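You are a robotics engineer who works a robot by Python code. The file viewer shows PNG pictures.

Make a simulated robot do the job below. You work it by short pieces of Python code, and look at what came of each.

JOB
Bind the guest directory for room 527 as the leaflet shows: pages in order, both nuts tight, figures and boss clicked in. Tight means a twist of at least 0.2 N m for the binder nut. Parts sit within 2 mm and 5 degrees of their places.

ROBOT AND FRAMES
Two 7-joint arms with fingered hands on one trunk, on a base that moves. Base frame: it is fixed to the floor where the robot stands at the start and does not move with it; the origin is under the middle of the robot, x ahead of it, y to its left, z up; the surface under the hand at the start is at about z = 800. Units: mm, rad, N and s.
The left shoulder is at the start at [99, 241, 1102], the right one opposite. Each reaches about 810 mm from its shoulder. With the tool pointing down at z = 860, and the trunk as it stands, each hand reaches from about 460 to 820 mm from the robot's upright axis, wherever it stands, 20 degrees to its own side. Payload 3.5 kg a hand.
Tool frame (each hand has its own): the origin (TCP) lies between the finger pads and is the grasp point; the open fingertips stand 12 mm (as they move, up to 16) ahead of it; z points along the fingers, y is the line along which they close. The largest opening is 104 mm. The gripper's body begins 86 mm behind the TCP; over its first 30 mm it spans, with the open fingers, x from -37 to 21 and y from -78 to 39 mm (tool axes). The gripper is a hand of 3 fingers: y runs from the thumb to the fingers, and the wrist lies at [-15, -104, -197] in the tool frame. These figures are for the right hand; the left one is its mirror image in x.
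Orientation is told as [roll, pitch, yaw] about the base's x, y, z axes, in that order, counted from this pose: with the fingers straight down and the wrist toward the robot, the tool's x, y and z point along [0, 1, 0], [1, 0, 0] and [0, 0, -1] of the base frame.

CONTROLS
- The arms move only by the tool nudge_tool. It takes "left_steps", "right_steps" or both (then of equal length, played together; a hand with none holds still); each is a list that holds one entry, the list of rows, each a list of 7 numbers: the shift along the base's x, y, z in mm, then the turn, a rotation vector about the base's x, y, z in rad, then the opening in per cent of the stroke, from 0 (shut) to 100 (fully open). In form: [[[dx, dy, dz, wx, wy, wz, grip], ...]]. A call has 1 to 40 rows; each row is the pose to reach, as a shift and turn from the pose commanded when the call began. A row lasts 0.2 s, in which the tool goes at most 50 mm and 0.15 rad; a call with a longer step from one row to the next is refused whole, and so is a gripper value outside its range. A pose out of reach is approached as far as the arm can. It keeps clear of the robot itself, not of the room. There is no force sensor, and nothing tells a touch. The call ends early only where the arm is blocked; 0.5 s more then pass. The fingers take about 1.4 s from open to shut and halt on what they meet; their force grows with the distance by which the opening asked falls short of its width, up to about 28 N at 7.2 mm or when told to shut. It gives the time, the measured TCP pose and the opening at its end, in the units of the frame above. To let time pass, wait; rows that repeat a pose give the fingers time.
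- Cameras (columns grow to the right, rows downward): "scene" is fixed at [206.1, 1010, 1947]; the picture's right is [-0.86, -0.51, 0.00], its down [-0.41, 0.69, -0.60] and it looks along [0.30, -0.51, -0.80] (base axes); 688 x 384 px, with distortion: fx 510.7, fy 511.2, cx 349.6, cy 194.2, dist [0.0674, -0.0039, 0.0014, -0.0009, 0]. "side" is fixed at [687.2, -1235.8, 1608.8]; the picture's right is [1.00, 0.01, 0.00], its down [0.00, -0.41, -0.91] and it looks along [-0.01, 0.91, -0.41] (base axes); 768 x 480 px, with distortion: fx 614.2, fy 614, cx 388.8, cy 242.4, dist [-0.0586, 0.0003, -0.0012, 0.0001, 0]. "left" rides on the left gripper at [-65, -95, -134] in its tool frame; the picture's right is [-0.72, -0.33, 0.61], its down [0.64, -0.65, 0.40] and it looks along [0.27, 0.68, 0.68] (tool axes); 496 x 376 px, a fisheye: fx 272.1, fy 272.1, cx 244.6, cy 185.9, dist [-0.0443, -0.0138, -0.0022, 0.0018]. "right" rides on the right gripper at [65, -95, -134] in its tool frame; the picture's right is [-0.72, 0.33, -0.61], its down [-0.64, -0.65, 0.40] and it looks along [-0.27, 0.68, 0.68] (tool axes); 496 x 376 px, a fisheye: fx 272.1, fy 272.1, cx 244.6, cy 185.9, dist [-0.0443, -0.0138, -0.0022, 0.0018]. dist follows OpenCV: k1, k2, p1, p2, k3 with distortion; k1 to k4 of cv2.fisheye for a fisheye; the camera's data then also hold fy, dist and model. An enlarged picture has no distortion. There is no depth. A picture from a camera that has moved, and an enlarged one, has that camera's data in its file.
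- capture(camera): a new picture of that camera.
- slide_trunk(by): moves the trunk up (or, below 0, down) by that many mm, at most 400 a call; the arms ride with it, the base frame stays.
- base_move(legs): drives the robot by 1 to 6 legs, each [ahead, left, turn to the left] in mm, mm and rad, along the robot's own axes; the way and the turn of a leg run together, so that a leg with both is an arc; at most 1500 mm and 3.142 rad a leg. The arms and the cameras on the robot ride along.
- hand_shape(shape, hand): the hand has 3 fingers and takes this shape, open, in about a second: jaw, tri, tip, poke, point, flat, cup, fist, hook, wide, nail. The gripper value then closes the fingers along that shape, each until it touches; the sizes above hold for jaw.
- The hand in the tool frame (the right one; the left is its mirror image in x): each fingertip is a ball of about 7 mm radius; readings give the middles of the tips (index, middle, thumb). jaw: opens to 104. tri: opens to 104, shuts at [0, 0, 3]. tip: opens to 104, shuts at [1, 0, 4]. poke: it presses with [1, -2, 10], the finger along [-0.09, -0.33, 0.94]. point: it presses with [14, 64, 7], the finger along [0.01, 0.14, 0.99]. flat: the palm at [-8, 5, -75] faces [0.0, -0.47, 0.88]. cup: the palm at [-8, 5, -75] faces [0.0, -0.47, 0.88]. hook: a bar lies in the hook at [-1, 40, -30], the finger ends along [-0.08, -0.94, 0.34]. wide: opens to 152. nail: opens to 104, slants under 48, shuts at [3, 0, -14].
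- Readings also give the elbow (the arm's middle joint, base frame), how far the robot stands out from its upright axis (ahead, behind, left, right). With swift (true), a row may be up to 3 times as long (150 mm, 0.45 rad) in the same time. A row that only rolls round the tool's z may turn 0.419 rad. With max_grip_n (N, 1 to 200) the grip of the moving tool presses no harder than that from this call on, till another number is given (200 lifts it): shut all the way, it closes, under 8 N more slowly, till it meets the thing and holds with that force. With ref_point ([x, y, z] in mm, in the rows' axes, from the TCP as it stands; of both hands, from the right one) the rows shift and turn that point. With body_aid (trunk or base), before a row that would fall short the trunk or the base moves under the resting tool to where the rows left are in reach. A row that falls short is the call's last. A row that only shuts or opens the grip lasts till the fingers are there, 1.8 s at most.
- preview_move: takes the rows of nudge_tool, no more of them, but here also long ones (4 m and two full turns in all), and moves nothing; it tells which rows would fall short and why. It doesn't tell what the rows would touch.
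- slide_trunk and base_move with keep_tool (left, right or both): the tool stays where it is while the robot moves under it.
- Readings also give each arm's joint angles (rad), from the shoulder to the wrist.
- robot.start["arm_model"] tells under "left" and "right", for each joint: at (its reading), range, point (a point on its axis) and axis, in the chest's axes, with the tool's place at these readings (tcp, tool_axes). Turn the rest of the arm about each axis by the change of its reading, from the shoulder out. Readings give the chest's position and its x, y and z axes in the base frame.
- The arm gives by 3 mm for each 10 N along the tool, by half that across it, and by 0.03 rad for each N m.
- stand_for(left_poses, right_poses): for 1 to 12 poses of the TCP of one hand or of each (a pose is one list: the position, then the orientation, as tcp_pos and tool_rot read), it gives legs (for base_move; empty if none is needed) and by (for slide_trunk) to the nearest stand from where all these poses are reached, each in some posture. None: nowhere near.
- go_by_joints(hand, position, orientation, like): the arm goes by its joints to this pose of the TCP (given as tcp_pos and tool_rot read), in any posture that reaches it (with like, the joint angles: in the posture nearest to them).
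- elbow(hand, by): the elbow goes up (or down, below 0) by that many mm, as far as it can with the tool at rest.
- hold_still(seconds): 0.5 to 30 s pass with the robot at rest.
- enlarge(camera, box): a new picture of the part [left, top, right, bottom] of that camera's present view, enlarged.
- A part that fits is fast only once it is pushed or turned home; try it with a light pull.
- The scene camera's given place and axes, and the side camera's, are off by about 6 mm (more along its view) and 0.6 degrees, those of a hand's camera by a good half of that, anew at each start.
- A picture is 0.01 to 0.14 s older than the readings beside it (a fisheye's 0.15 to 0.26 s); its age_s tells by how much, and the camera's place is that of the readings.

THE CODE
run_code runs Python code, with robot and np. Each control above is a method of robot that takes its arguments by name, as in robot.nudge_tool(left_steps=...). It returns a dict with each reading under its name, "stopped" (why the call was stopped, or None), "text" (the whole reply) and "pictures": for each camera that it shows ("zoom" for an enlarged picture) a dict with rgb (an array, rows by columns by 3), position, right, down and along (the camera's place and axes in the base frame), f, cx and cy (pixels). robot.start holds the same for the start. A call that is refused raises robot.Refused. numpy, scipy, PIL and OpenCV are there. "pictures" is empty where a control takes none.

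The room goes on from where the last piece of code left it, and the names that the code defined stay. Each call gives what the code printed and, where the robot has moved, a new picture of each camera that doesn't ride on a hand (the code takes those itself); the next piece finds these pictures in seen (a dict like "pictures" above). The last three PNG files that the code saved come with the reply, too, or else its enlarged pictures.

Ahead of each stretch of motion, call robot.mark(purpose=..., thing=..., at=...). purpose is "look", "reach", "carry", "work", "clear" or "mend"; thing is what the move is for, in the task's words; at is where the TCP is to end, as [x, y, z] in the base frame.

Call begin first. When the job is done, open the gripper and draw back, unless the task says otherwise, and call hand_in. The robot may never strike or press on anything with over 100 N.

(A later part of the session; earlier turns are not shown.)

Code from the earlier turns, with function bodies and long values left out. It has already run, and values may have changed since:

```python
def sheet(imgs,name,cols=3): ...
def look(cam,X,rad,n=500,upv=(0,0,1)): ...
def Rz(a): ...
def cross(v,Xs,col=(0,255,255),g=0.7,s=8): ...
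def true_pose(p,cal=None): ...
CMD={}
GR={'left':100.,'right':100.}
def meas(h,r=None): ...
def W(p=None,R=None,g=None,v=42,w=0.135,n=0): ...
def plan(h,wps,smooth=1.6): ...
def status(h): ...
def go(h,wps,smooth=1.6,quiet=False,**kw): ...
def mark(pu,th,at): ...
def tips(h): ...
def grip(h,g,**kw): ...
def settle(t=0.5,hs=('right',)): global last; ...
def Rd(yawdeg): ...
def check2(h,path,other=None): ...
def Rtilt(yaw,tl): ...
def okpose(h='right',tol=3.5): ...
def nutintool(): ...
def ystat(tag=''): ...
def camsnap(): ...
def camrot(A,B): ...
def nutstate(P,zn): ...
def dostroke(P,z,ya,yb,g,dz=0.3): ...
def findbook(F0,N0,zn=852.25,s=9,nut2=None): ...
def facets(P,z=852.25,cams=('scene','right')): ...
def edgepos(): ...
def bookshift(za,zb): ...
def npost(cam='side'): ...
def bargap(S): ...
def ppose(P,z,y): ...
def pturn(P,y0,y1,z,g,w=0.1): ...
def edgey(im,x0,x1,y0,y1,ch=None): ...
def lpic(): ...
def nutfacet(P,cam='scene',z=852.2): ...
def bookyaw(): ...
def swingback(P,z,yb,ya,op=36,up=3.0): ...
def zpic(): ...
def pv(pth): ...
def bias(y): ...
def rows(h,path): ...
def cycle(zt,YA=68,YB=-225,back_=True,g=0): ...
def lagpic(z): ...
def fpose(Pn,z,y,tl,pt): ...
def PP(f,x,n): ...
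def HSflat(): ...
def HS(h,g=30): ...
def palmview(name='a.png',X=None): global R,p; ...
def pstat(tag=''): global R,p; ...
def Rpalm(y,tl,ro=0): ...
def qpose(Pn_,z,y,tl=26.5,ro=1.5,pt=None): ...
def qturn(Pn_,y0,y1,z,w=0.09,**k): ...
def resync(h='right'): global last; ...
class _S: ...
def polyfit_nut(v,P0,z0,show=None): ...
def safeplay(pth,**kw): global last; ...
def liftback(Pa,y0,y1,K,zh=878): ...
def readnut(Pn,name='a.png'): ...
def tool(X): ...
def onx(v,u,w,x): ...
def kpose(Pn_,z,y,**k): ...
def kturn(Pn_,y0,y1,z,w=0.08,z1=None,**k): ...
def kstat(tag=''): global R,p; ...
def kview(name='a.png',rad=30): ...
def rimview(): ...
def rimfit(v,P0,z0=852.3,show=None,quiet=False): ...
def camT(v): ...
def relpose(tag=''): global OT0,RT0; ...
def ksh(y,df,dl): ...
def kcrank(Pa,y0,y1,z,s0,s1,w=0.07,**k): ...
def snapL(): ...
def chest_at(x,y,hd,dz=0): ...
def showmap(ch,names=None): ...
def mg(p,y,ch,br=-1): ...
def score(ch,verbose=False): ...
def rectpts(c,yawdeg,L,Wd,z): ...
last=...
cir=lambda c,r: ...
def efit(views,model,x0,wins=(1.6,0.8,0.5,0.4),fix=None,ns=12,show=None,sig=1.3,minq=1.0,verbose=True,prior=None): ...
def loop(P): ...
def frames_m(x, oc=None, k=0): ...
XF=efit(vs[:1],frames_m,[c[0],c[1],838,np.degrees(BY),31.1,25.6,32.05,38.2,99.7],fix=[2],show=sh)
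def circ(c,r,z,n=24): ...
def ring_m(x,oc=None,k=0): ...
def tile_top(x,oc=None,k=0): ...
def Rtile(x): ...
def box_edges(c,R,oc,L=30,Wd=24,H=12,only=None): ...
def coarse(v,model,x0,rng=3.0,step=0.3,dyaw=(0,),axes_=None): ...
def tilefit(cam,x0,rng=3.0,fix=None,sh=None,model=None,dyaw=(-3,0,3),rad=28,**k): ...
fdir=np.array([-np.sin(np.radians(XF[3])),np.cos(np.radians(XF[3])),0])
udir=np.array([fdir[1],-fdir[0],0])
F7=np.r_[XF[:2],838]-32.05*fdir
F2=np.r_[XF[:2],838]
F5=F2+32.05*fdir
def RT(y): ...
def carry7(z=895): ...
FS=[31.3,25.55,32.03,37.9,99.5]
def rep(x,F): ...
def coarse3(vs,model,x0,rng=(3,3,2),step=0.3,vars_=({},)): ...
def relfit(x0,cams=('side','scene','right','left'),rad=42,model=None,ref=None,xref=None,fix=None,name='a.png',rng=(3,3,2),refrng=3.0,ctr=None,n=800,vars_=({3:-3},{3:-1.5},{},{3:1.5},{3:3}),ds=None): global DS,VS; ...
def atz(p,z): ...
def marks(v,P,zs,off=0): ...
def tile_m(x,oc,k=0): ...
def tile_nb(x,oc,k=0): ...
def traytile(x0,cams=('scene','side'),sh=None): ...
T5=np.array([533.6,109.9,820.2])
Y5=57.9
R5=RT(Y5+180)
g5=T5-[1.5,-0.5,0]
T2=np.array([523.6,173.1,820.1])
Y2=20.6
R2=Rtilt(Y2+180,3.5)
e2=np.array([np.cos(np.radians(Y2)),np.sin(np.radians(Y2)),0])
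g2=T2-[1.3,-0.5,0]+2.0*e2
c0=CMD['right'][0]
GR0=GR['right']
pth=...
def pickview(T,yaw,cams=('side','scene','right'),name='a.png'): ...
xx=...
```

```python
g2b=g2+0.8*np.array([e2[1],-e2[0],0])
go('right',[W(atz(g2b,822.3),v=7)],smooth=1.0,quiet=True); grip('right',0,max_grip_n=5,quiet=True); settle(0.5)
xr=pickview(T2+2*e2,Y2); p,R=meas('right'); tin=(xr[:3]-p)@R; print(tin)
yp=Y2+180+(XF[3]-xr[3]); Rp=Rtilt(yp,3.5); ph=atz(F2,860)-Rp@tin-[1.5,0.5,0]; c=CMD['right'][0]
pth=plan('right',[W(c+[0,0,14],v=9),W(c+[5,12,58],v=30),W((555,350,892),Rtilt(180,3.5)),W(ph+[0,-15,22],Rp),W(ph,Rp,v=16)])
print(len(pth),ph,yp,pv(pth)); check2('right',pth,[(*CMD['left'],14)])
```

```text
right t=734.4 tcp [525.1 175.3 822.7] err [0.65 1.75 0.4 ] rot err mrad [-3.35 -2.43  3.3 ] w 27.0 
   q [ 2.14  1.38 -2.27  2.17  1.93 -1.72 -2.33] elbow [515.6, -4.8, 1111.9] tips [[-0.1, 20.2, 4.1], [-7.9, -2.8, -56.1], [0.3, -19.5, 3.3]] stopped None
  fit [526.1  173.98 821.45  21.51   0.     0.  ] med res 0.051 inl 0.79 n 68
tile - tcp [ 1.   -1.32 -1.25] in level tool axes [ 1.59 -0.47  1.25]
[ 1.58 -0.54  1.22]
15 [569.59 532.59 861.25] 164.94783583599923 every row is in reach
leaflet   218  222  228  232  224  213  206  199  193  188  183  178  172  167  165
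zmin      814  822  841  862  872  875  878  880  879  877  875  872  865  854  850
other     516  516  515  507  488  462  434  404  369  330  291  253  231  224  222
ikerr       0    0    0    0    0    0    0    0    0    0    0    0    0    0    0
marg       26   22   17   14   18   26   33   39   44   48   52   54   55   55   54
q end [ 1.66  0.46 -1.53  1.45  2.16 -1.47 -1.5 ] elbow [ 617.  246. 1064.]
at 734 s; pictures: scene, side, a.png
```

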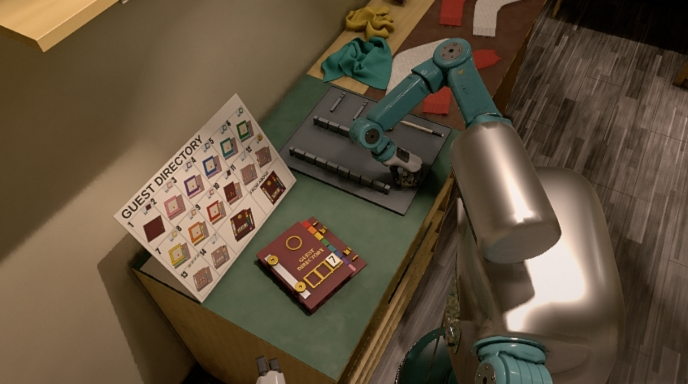

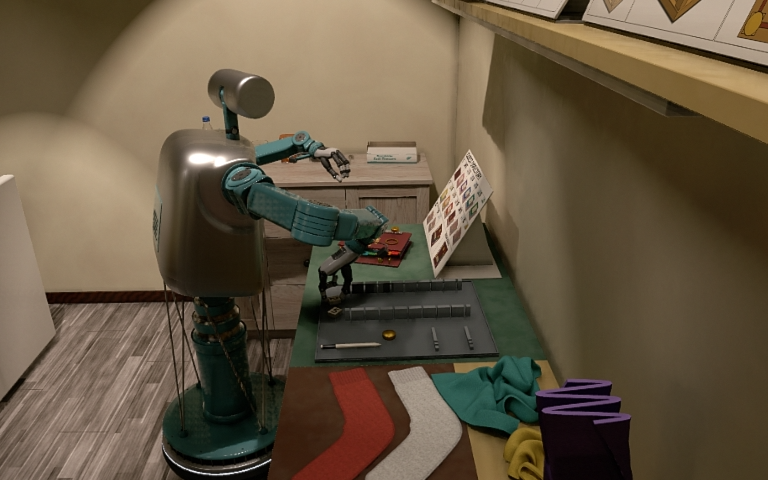

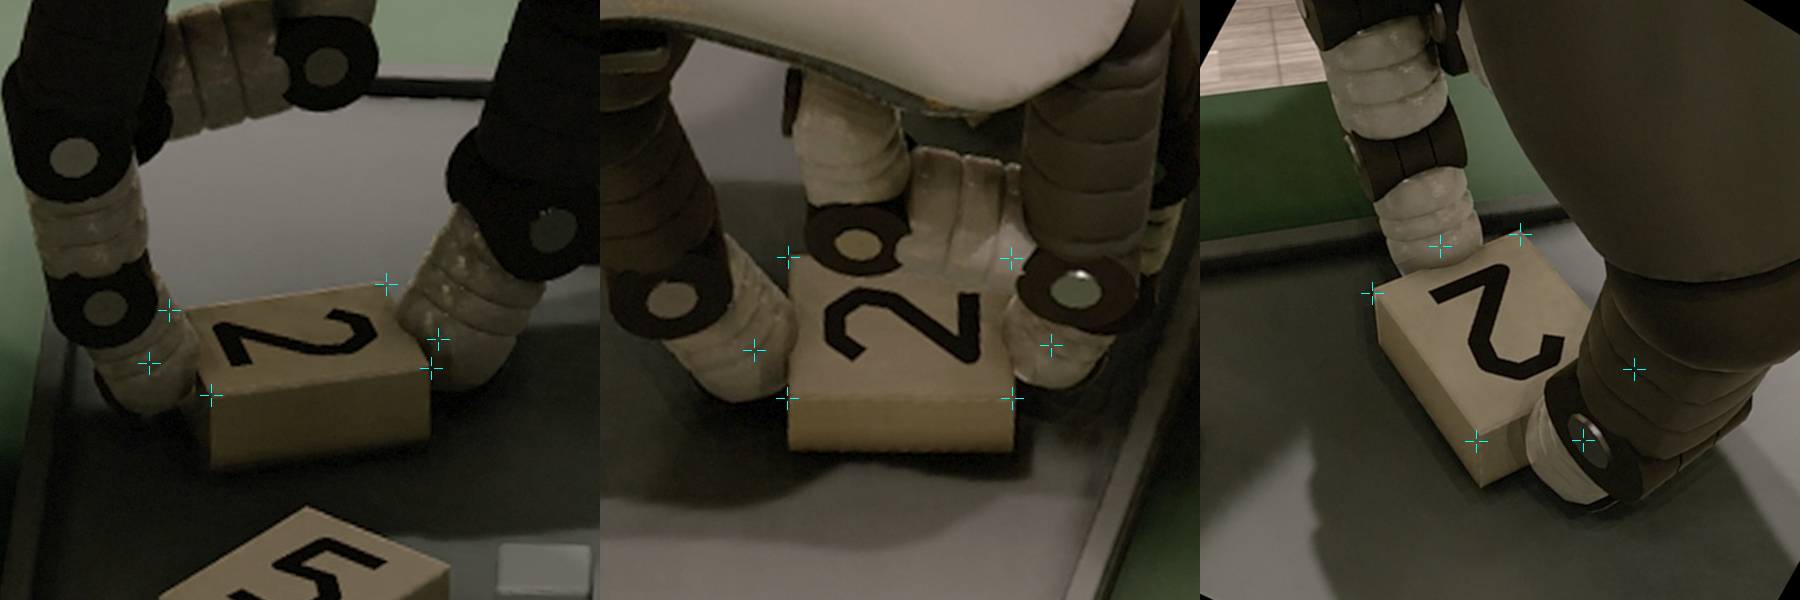

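```python
mark('carry','figure 2',atz(ph,850))
ok=safeplay(pth[:3]); print(last['right_grip_width'])
if ok and last['right_grip_width']>20:
    ok=safeplay(pth[3:]); settle(0.6); okpose()
def frames_full(x,oc=None,k=0):
    E=frames_m(x); P=rectpts(x[:2],x[3],x[7],x[8],x[2]-3.9)
    for i in range(4):
        m=(P[i]+P[(i+1)%4])/2; n=m-P.mean(0)
        if oc is not None and (oc-m)@n/np.linalg.norm(n)/np.linalg.norm(oc-m)>0.15: E.append((P[i],P[(i+1)%4]))
    return E
OFF0={'side':np.array([0.2,-0.2,-0.5]),'scene':np.zeros(3),'left':np.array([0.2,-0.3,0.9]),'right':np.zeros(3)}
def register(cm,v,ref,xref,rng,sh=None,ns=12):
    x0=np.array(xref,float); x0[:3]+=OFF0[cm]; o=true_pose(v['src'])[1]
    x=coarse(v,ref,x0,rng,0.25); x=efit([v],ref,x,wins=(0.6,0.4,0.3),fix=list(range(2 if cm!='right' else 3,len(xref))),show=sh,verbose=False,ns=ns); d=x[:3]-xref[:3]
    if cm!='right': r=xref[:3]-o; r/=np.linalg.norm(r); d=d-r*(d@r)
    return d
def relfit(x0,cams=('side','scene','right','left'),rad=42,model=None,ref=None,xref=None,fix=None,name='a.png',rng=(3,3,2),ctr=None,n=800,vars_=({3:-3},{3:-1.5},{},{3:1.5},{3:3}),rr={'side':1.0,'scene':1.0,'left':1.5,'right':3.0}):
    global VS,DS
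    model=model or tile_m; ref=ref or frames_full; xref=np.r_[XF[:4],FS] if xref is None else xref
    ctr=np.array(x0[:3])-[0,0,10] if ctr is None else ctr
    vs=[look(cm,ctr,rad,n) for cm in cams]; sh=[]; ds=[register(cm,v,ref,xref,rr[cm],sh,3 if ref is ring_m else 12) for cm,v in zip(cams,vs)]
    print('  offsets',{cm:d.round(2).tolist() for cm,d in zip(cams,ds)})
    m2=lambda x,oc,k: [(a+ds[k],b+ds[k]) for a,b in model(x,oc,k)]
    x=coarse3(vs,m2,x0,rng,0.3,vars_)
    s2=[]; x=efit(vs,m2,x,wins=(0.7,0.5,0.35,0.3),fix=fix,show=s2,ns=12 if len(model(x,np.array([0,0,2000.]),0))<16 else 4); VS=vs; DS=dict(zip(cams,ds))
    sheet([np.where((a==[0,255,255]).all(2,keepdims=True),np.uint8([255,0,255]),b) for a,b in zip(sh,s2)],name,2); return x
xt=relfit([*F2[:2],859.5,XF[3],0,0]); rep(xt,F2)
```

```text
27.0
right t=738.7 tcp [568.3 532.4 861.5] err [-1.29 -0.19  0.25] rot err mrad [-5.04  4.36  4.49] w 26.9 
   q [ 1.94  0.41 -1.96  1.44  2.49 -1.28 -1.69] elbow [616.9, 258.9, 1130.5] tips [[-0.6, 19.7, 4.0], [-8.4, -4.2, -56.4], [0.3, -19.5, 3.3]] stopped None
  offsets {'side': [0.14, -0.23, -0.55], 'scene': [-0.04, -0.03, 0.0], 'right': [-1.53, -0.36, 0.14], 'left': [0.29, -0.16, 0.8]}
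  fit [570.02 534.11 859.75 -14.4    0.46  -1.45] med res 0.092 inl 0.80 n 327
rel frame: du -1.73 dl 2.32 bottom above frame top 9.75  dyaw -0.25  lean u -1.3 l -0.8
at 739 s; pictures: scene, side, a.png
```

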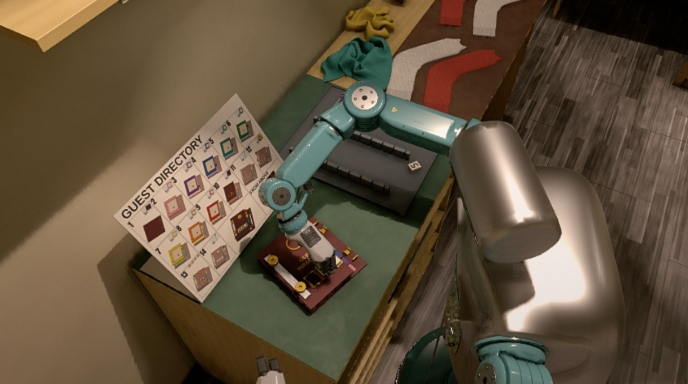

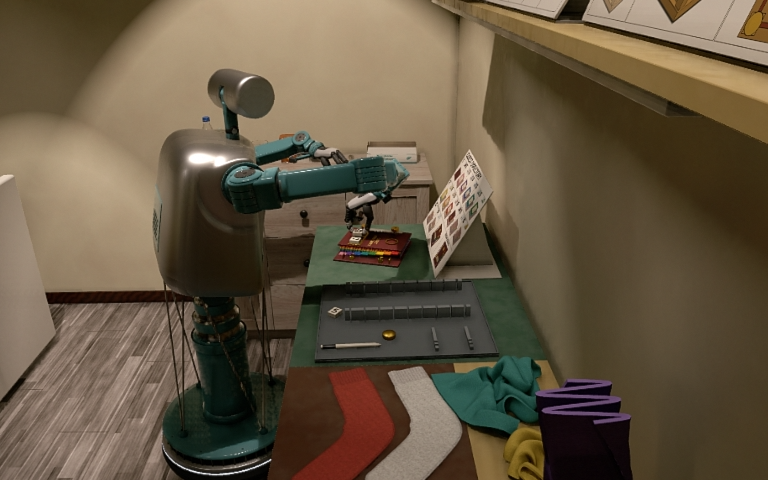

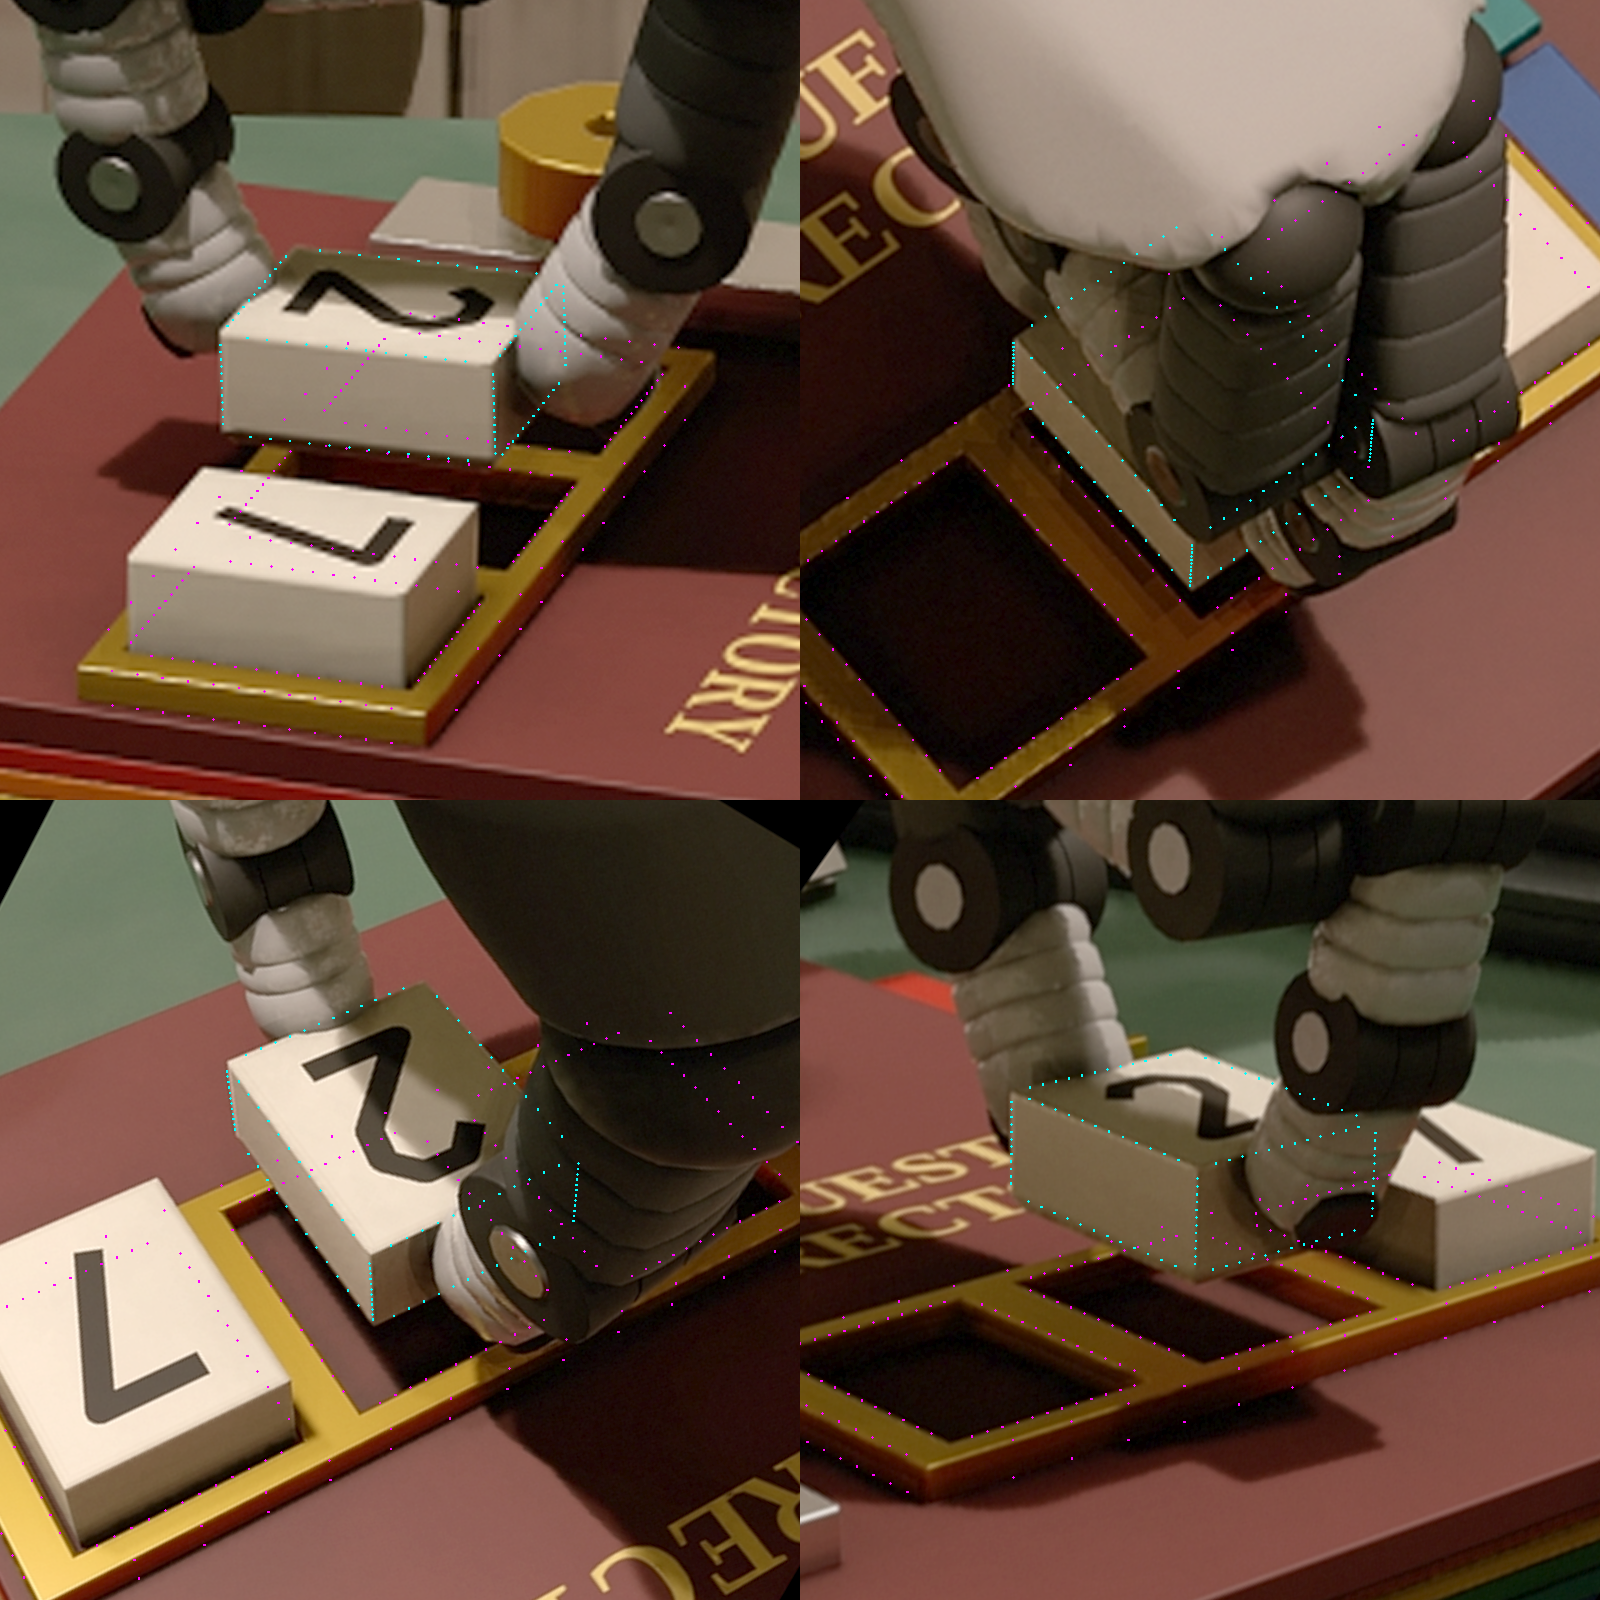

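```python
p0,R0=CMD['right']; d=1.55*udir-2.3*fdir; R1=Rz(np.radians(0.25))@R0
go('right',[W(p0+d+[0,0,-5],R1,v=5),W(p0+d+[0,0,-12],v=4)],smooth=1.0,quiet=True); settle(0.5)
xt=relfit([*F2[:2],848.3,XF[3],0.3,-1],rng=(1.5,1.5,1.5),vars_=({},),model=tile_nb); rep(xt,F2)
```

```text
right t=740.3 tcp [571.6 529.9 849. ] err [ 1.07 -0.08 -0.25] rot err mrad [-5.04  4.35  0.13] w 26.2 
   q [ 1.91  0.41 -1.96  1.44  2.47 -1.27 -1.71] elbow [617.3, 257.6, 1123.4] tips [[-0.6, 19.7, 4.0], [-7.7, -3.0, -56.6], [0.3, -19.5, 3.3]] stopped None
  offsets {'side': [-0.01, -0.31, -0.72], 'scene': [-0.01, -0.02, 0.01], 'right': [-0.13, -0.75, -0.8], 'left': [0.5, -0.08, 0.94]}
  fit [571.42 530.84 848.28 -14.48   0.56  -0.26] med res 0.080 inl 0.82 n 254
rel frame: du 0.43 dl -0.51 bottom above frame top -1.72  dyaw -0.34  lean u -0.1 l -0.6
at 740 s; pictures: scene, side, a.png
```

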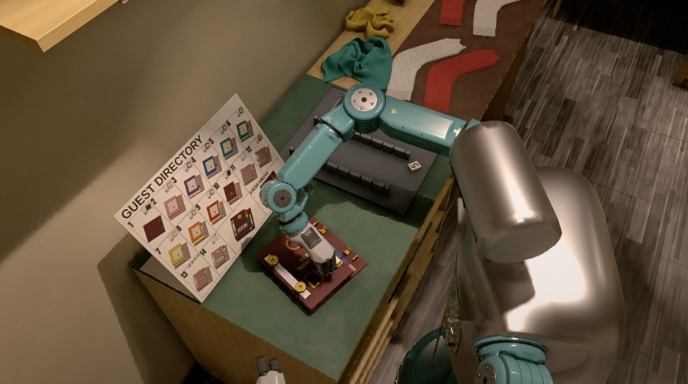

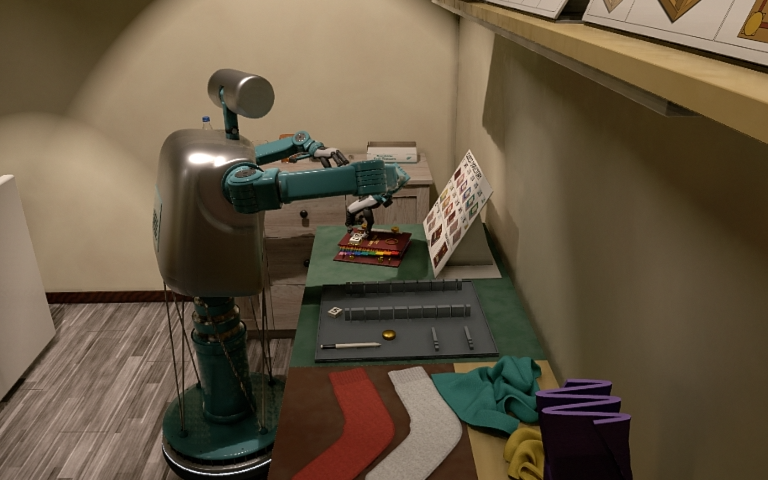

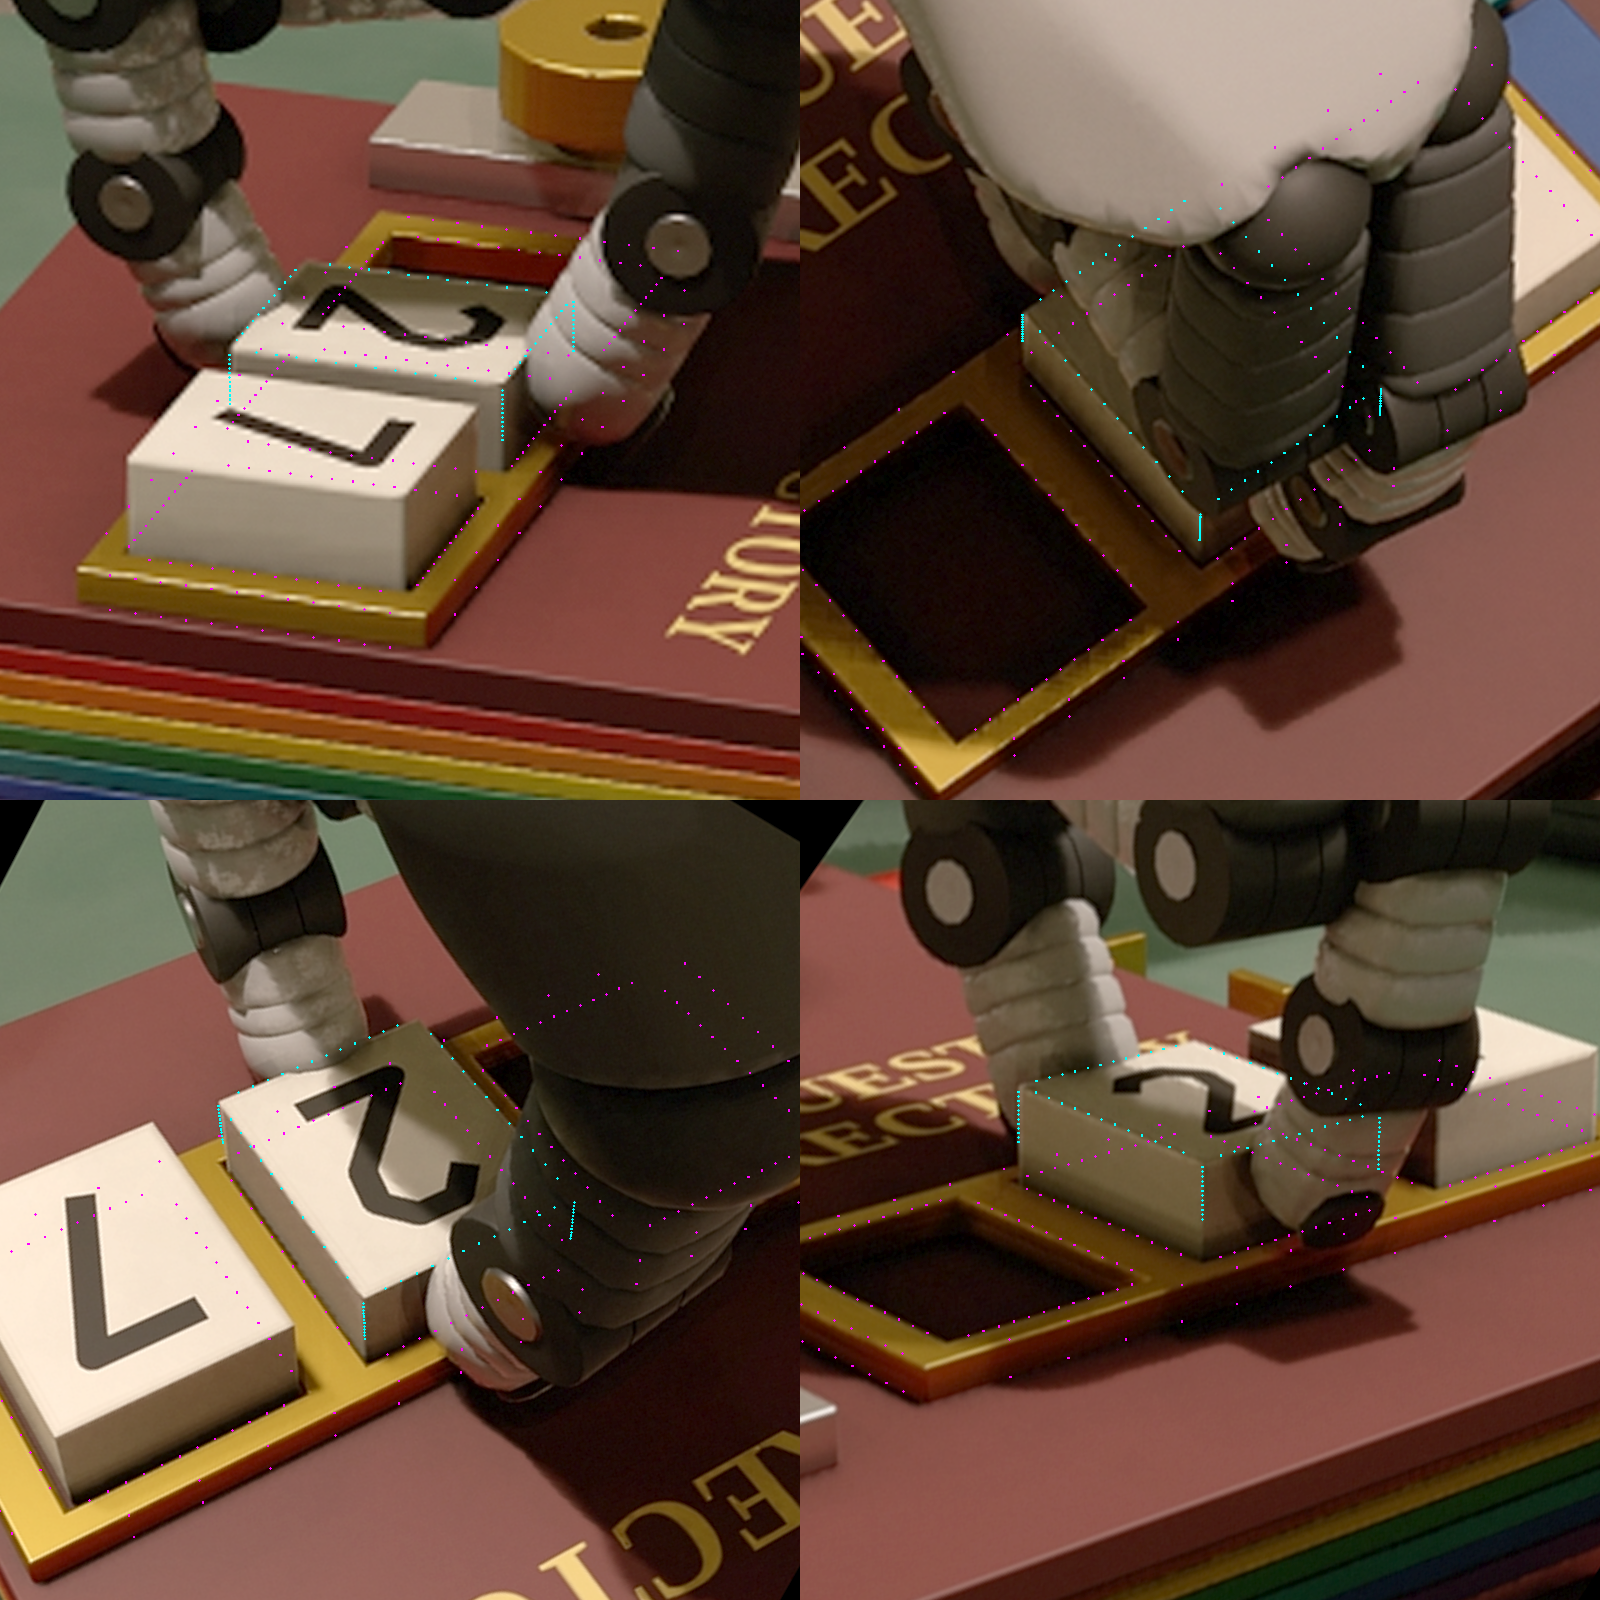

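```python
p1,R1=CMD['right']; p1=p1-0.3*udir+0.35*fdir
mark('work','figure 2',p1-[0,0,4.5])
ok=safeplay([(p1-[0,0,z],R1,0) for z in (1.5,3,4.5)],max_grip_n=9); status('right')
xt=relfit([*F2[:2],847.3,XF[3],0,0],rng=(1.2,1.2,1.5),vars_=({},),model=tile_nb); rep(xt,F2)
```

```text
right t=741.3 tcp [571.3 532.3 848.6] err [0.97 1.91 3.85] rot err mrad [-2.92  0.68  1.94] w 25.8 
   q [ 1.9   0.41 -1.96  1.44  2.47 -1.27 -1.71] elbow [616.4, 259.8, 1121.9] tips [[-0.6, 19.7, 4.0], [-7.9, -2.6, -58.6], [0.3, -19.5, 3.3]] stopped None
  offsets {'side': [-0.1, -0.3, -0.66], 'scene': [-0.04, -0.08, 0.02], 'right': [0.85, -1.07, 0.7], 'left': [0.84, 0.31, 0.63]}
  fit [571.06 531.37 847.23 -14.73   0.15  -0.28] med res 0.102 inl 0.74 n 231
rel frame: du -0.05 dl -0.09 bottom above frame top -2.77  dyaw -0.58  lean u -0.2 l -0.2
at 741 s; pictures: scene, side, a.png
```

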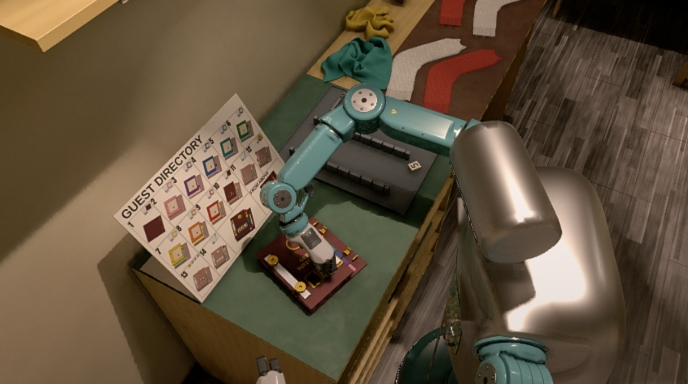

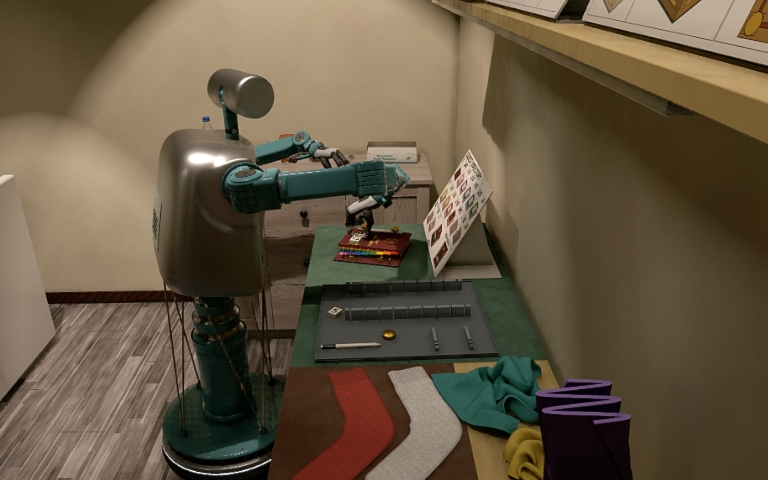

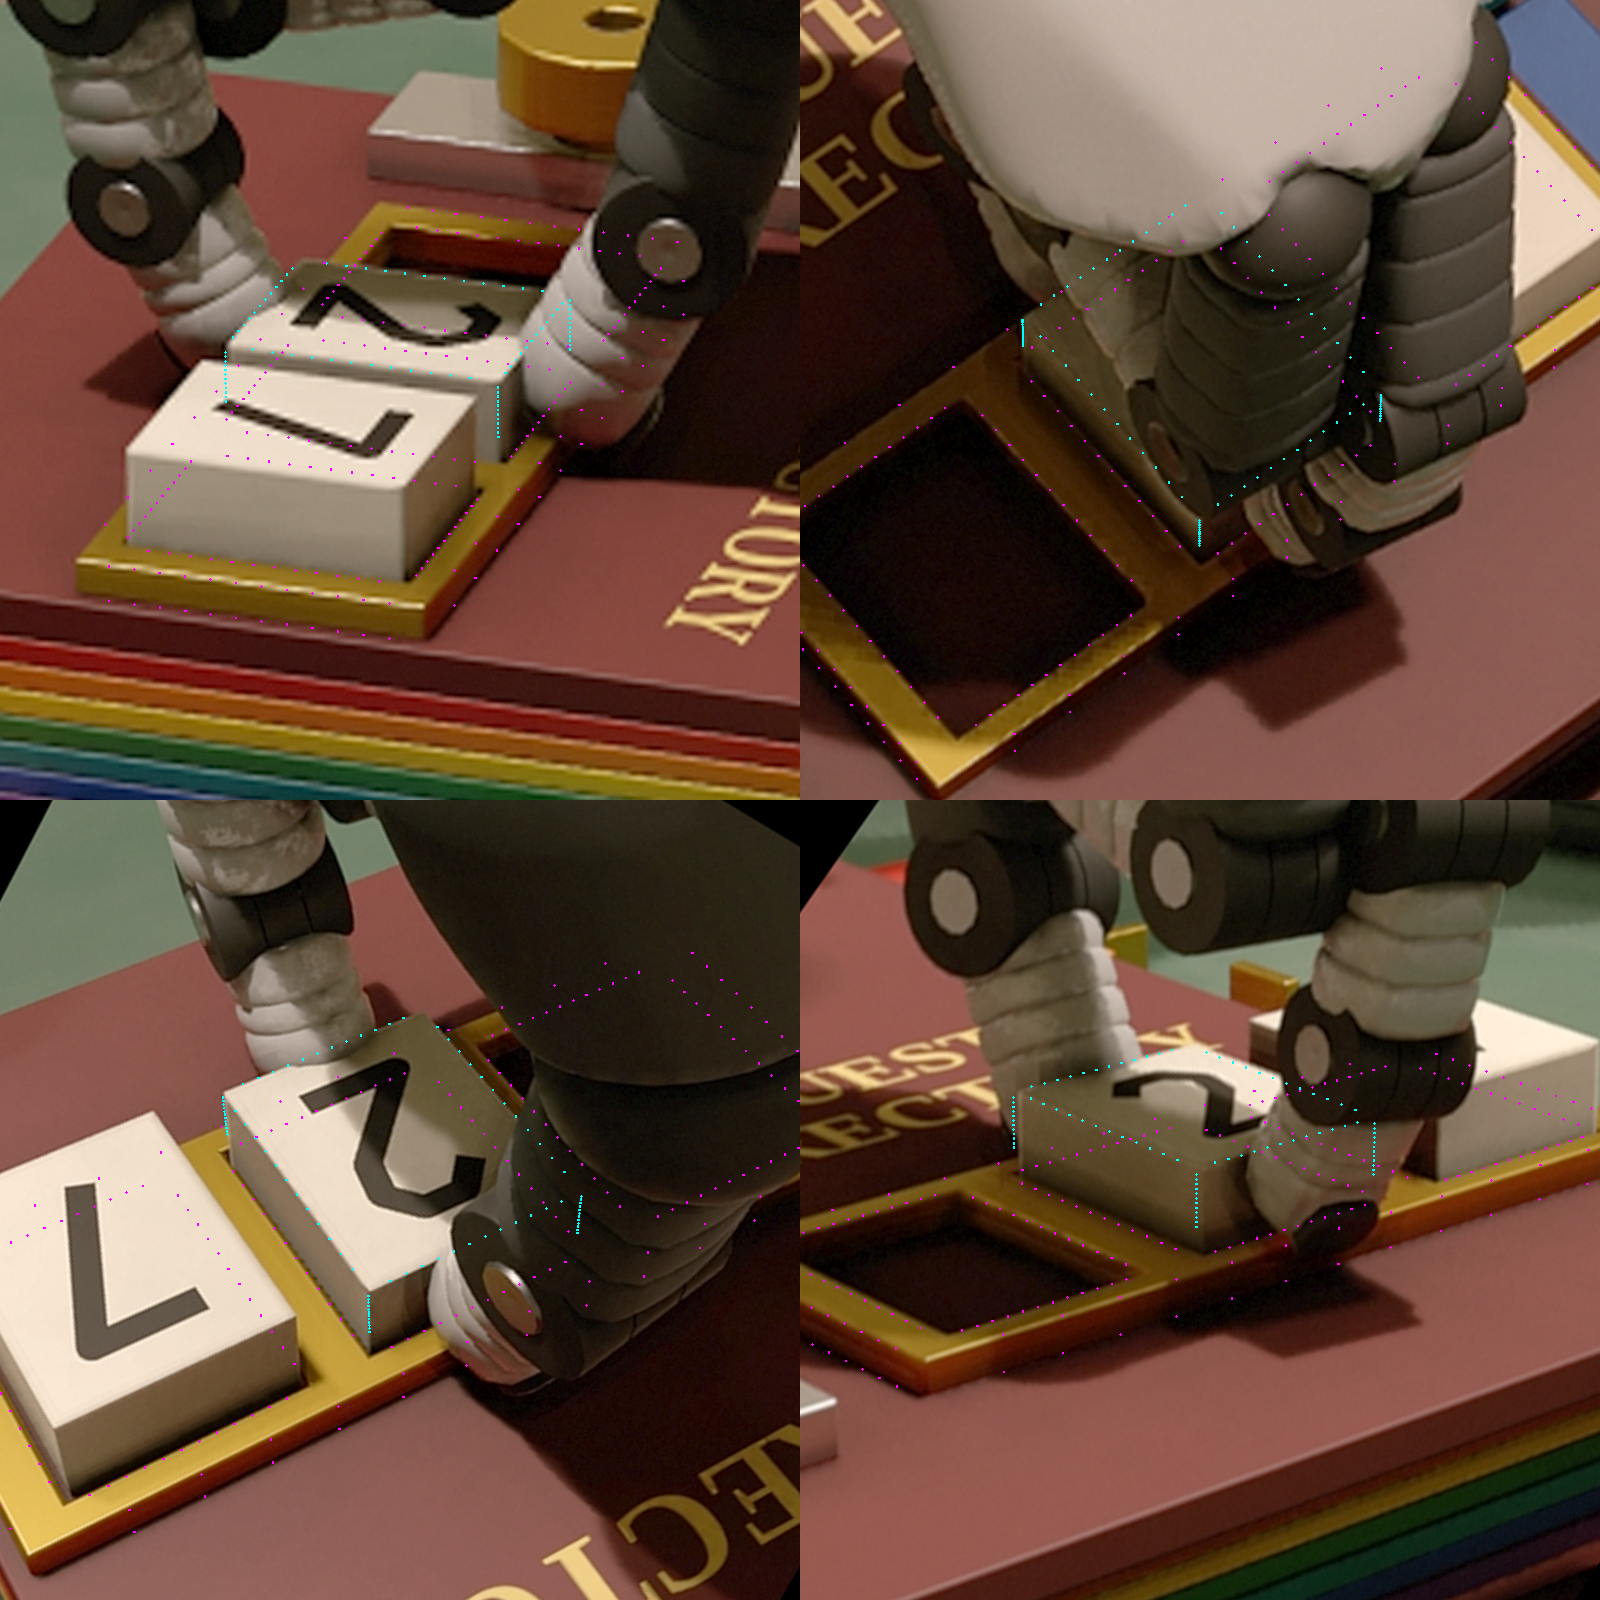

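```python
ok=safeplay([(p1+[0,0,z],R1,0) for z in (-1.5,0.5,2.0)],max_grip_n=4); settle(0.5)
xt=relfit([*F2[:2],847.5,XF[3],0,0],rng=(1.2,1.2,2.4),vars_=({},),model=tile_nb); rep(xt,F2)
```

```text
right t=742.9 tcp [571.2 531.7 850.2] err [ 0.87  1.31 -1.05] rot err mrad [-3.11  3.84  0.  ] w 24.1 
   q [ 1.91  0.41 -1.95  1.44  2.47 -1.27 -1.7 ] elbow [613.8, 256.3, 1122.6] tips [[-0.6, 19.7, 4.0], [-7.5, -3.1, -56.1], [0.3, -19.5, 3.3]] stopped None
  offsets {'side': [0.08, -0.26, -0.62], 'scene': [-0.05, -0.11, 0.03], 'right': [-0.2, -1.71, -1.41], 'left': [0.99, 0.36, 0.73]}
  fit [571.   531.53 847.27 -14.49   1.1    0.09] med res 0.090 inl 0.81 n 216
rel frame: du -0.15 dl 0.06 bottom above frame top -2.73  dyaw -0.35  lean u 0.4 l -1.0
at 743 s; pictures: scene, side, a.png
```

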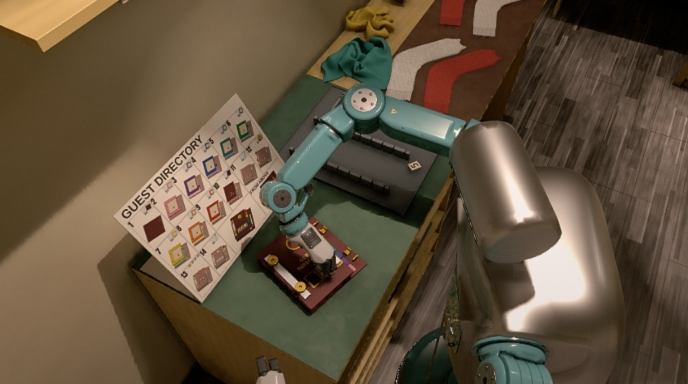

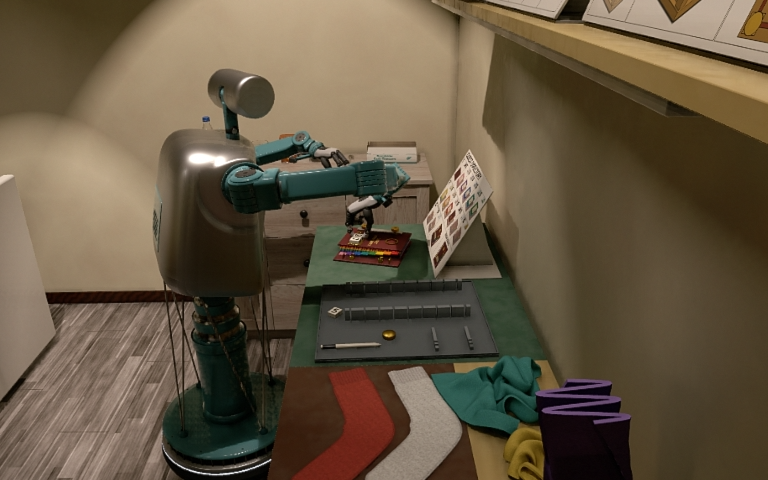

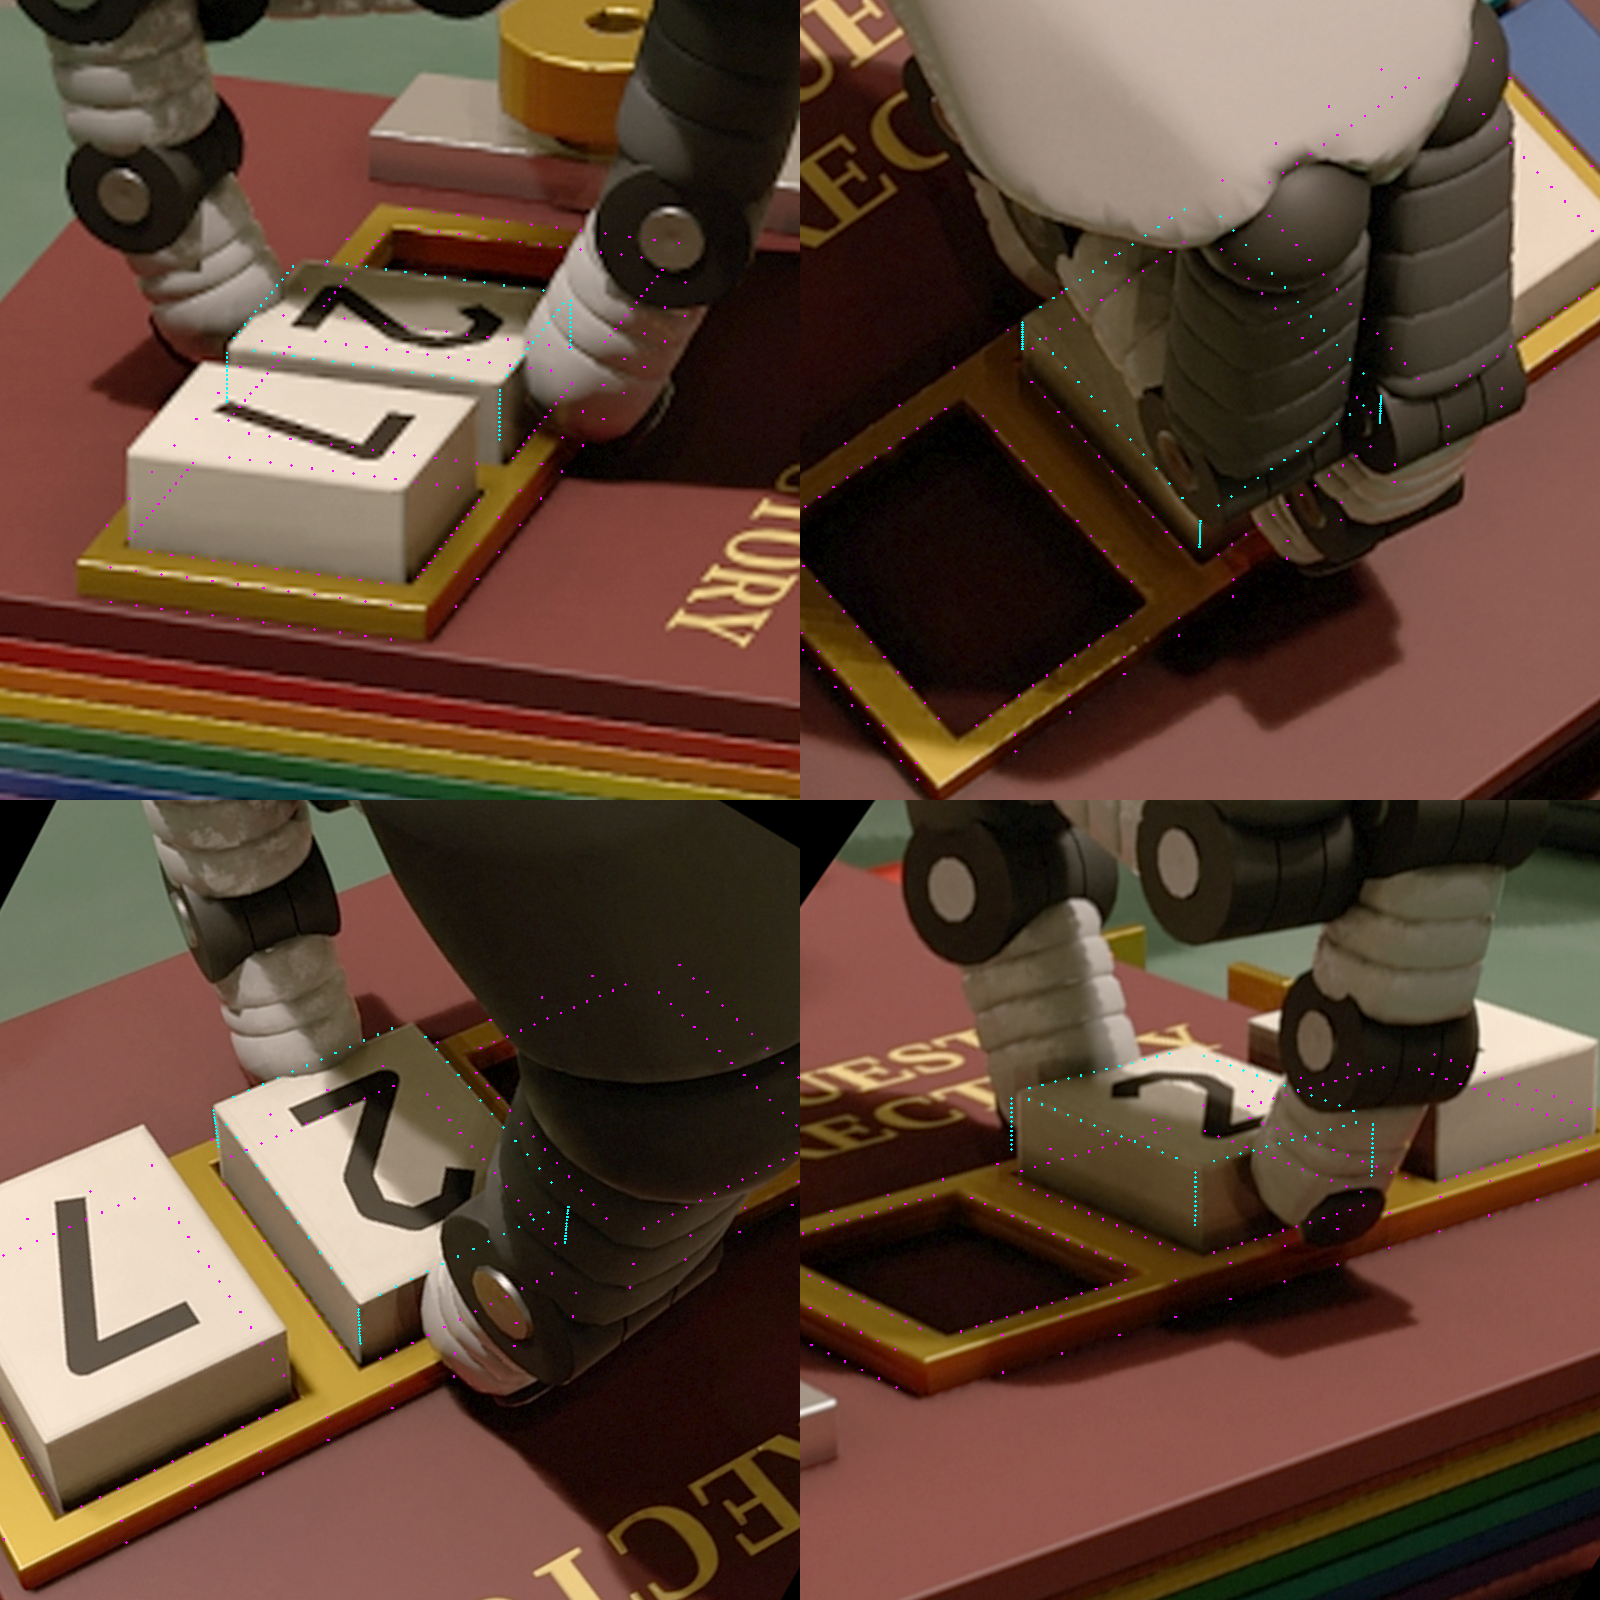

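```python
R5=Rtilt(Y5,2.5); g5=T5-[1.5,0,0]
c0=CMD['right'][0]; GR0=GR['right']; GR['right']=39
pth=plan('right',[W(c0+[0,0,22],v=12),W((585,440,893),RT(150)),W((575,240,890),RT(90)),W(atz(g5,866),R5),W(atz(g5,838),v=14)]); GR['right']=GR0
print(len(pth),pv(pth)); check2('right',pth,[(*CMD['left'],14)])
sv=CMD['right']; CMD['right']=(atz(g5,822),R5); c=CMD['right'][0]; Rp=RT(XF[3]); ph=atz(F5,862)
p2_=plan('right',[W(c+[0,0,14],v=9),W(c+[4,10,60],v=30),W((620,230,895),RT(45)),W((660,420,895),RT(15)),W(ph+[5,0,24],Rp),W(ph,Rp,v=16)]); CMD['right']=sv
full=pth+[(atz(g5,822),R5,39)]+p2_; print(len(full),pv(full)); check2('right',full,[(*CMD['left'],14)])
```

```text
20 every row is in reach
leaflet   161  166  171  176  182  190  199  208  213  221  227  225  226  234  248  267  284  289  286  285
zmin      843  853  863  873  879  881  881  880  880  879  879  879  877  872  866  861  854  842  831  826
other     225  225  237  266  297  322  344  367  391  416  442  469  498  528  558  590  616  627  629  630
ikerr       0    0    0    0    0    0    0    0    0    0    0    0    0    0    0    0    0    0    0    0
marg       46   51   55   58   62   63   53   45   38   32   27   24   20   17   15   15   16   15   17   17
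q end [ 1.64  2.39 -1.81  2.33  2.   -0.75 -0.97] elbow [ 231.  -64. 1124.]
40 every row is in reach
leaflet   161  166  171  176  182  190  199  208  213  221  227  225  226  234  248  267  284  289  286  285  282  295  296  298  294  272  240  209  182  165  154  146  140  143  158  173  185  191  190  190
zmin      843  853  863  873  879  881  881  880  880  879  879  879  877  872  866  861  854  842  831  826  810  814  822  841  863  874  878  882  884  884  884  884  884  883  881  879  876  868  856  851
other     225  225  237  266  297  322  344  367  391  416  442  469  498  528  558  590  616  627  629  630  633  639  638  633  622  599  571  544  515  482  436  384  332  281  232  184  138  112  108  108
ikerr       0    0    0    0    0    0    0    0    0    0    0    0    0    0    0    0    0    0    0    0    0    0    0    0    0    0    0    0    0    6    3    0    0    0    0    3    1    0    0    0
marg       46   51   55   58   62   63   53   45   38   32   27   24   20   17   15   15   16   15   17   17   20   19   18   17   13    9    6    4    2    0    0    4   12   19    6    0    0    2    7   11
q end [ 1.85  0.15 -1.77  1.91  1.11 -1.9   2.4 ] elbow [ 600.  336. 1110.]
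at 743 s; pictures: scene, side
```

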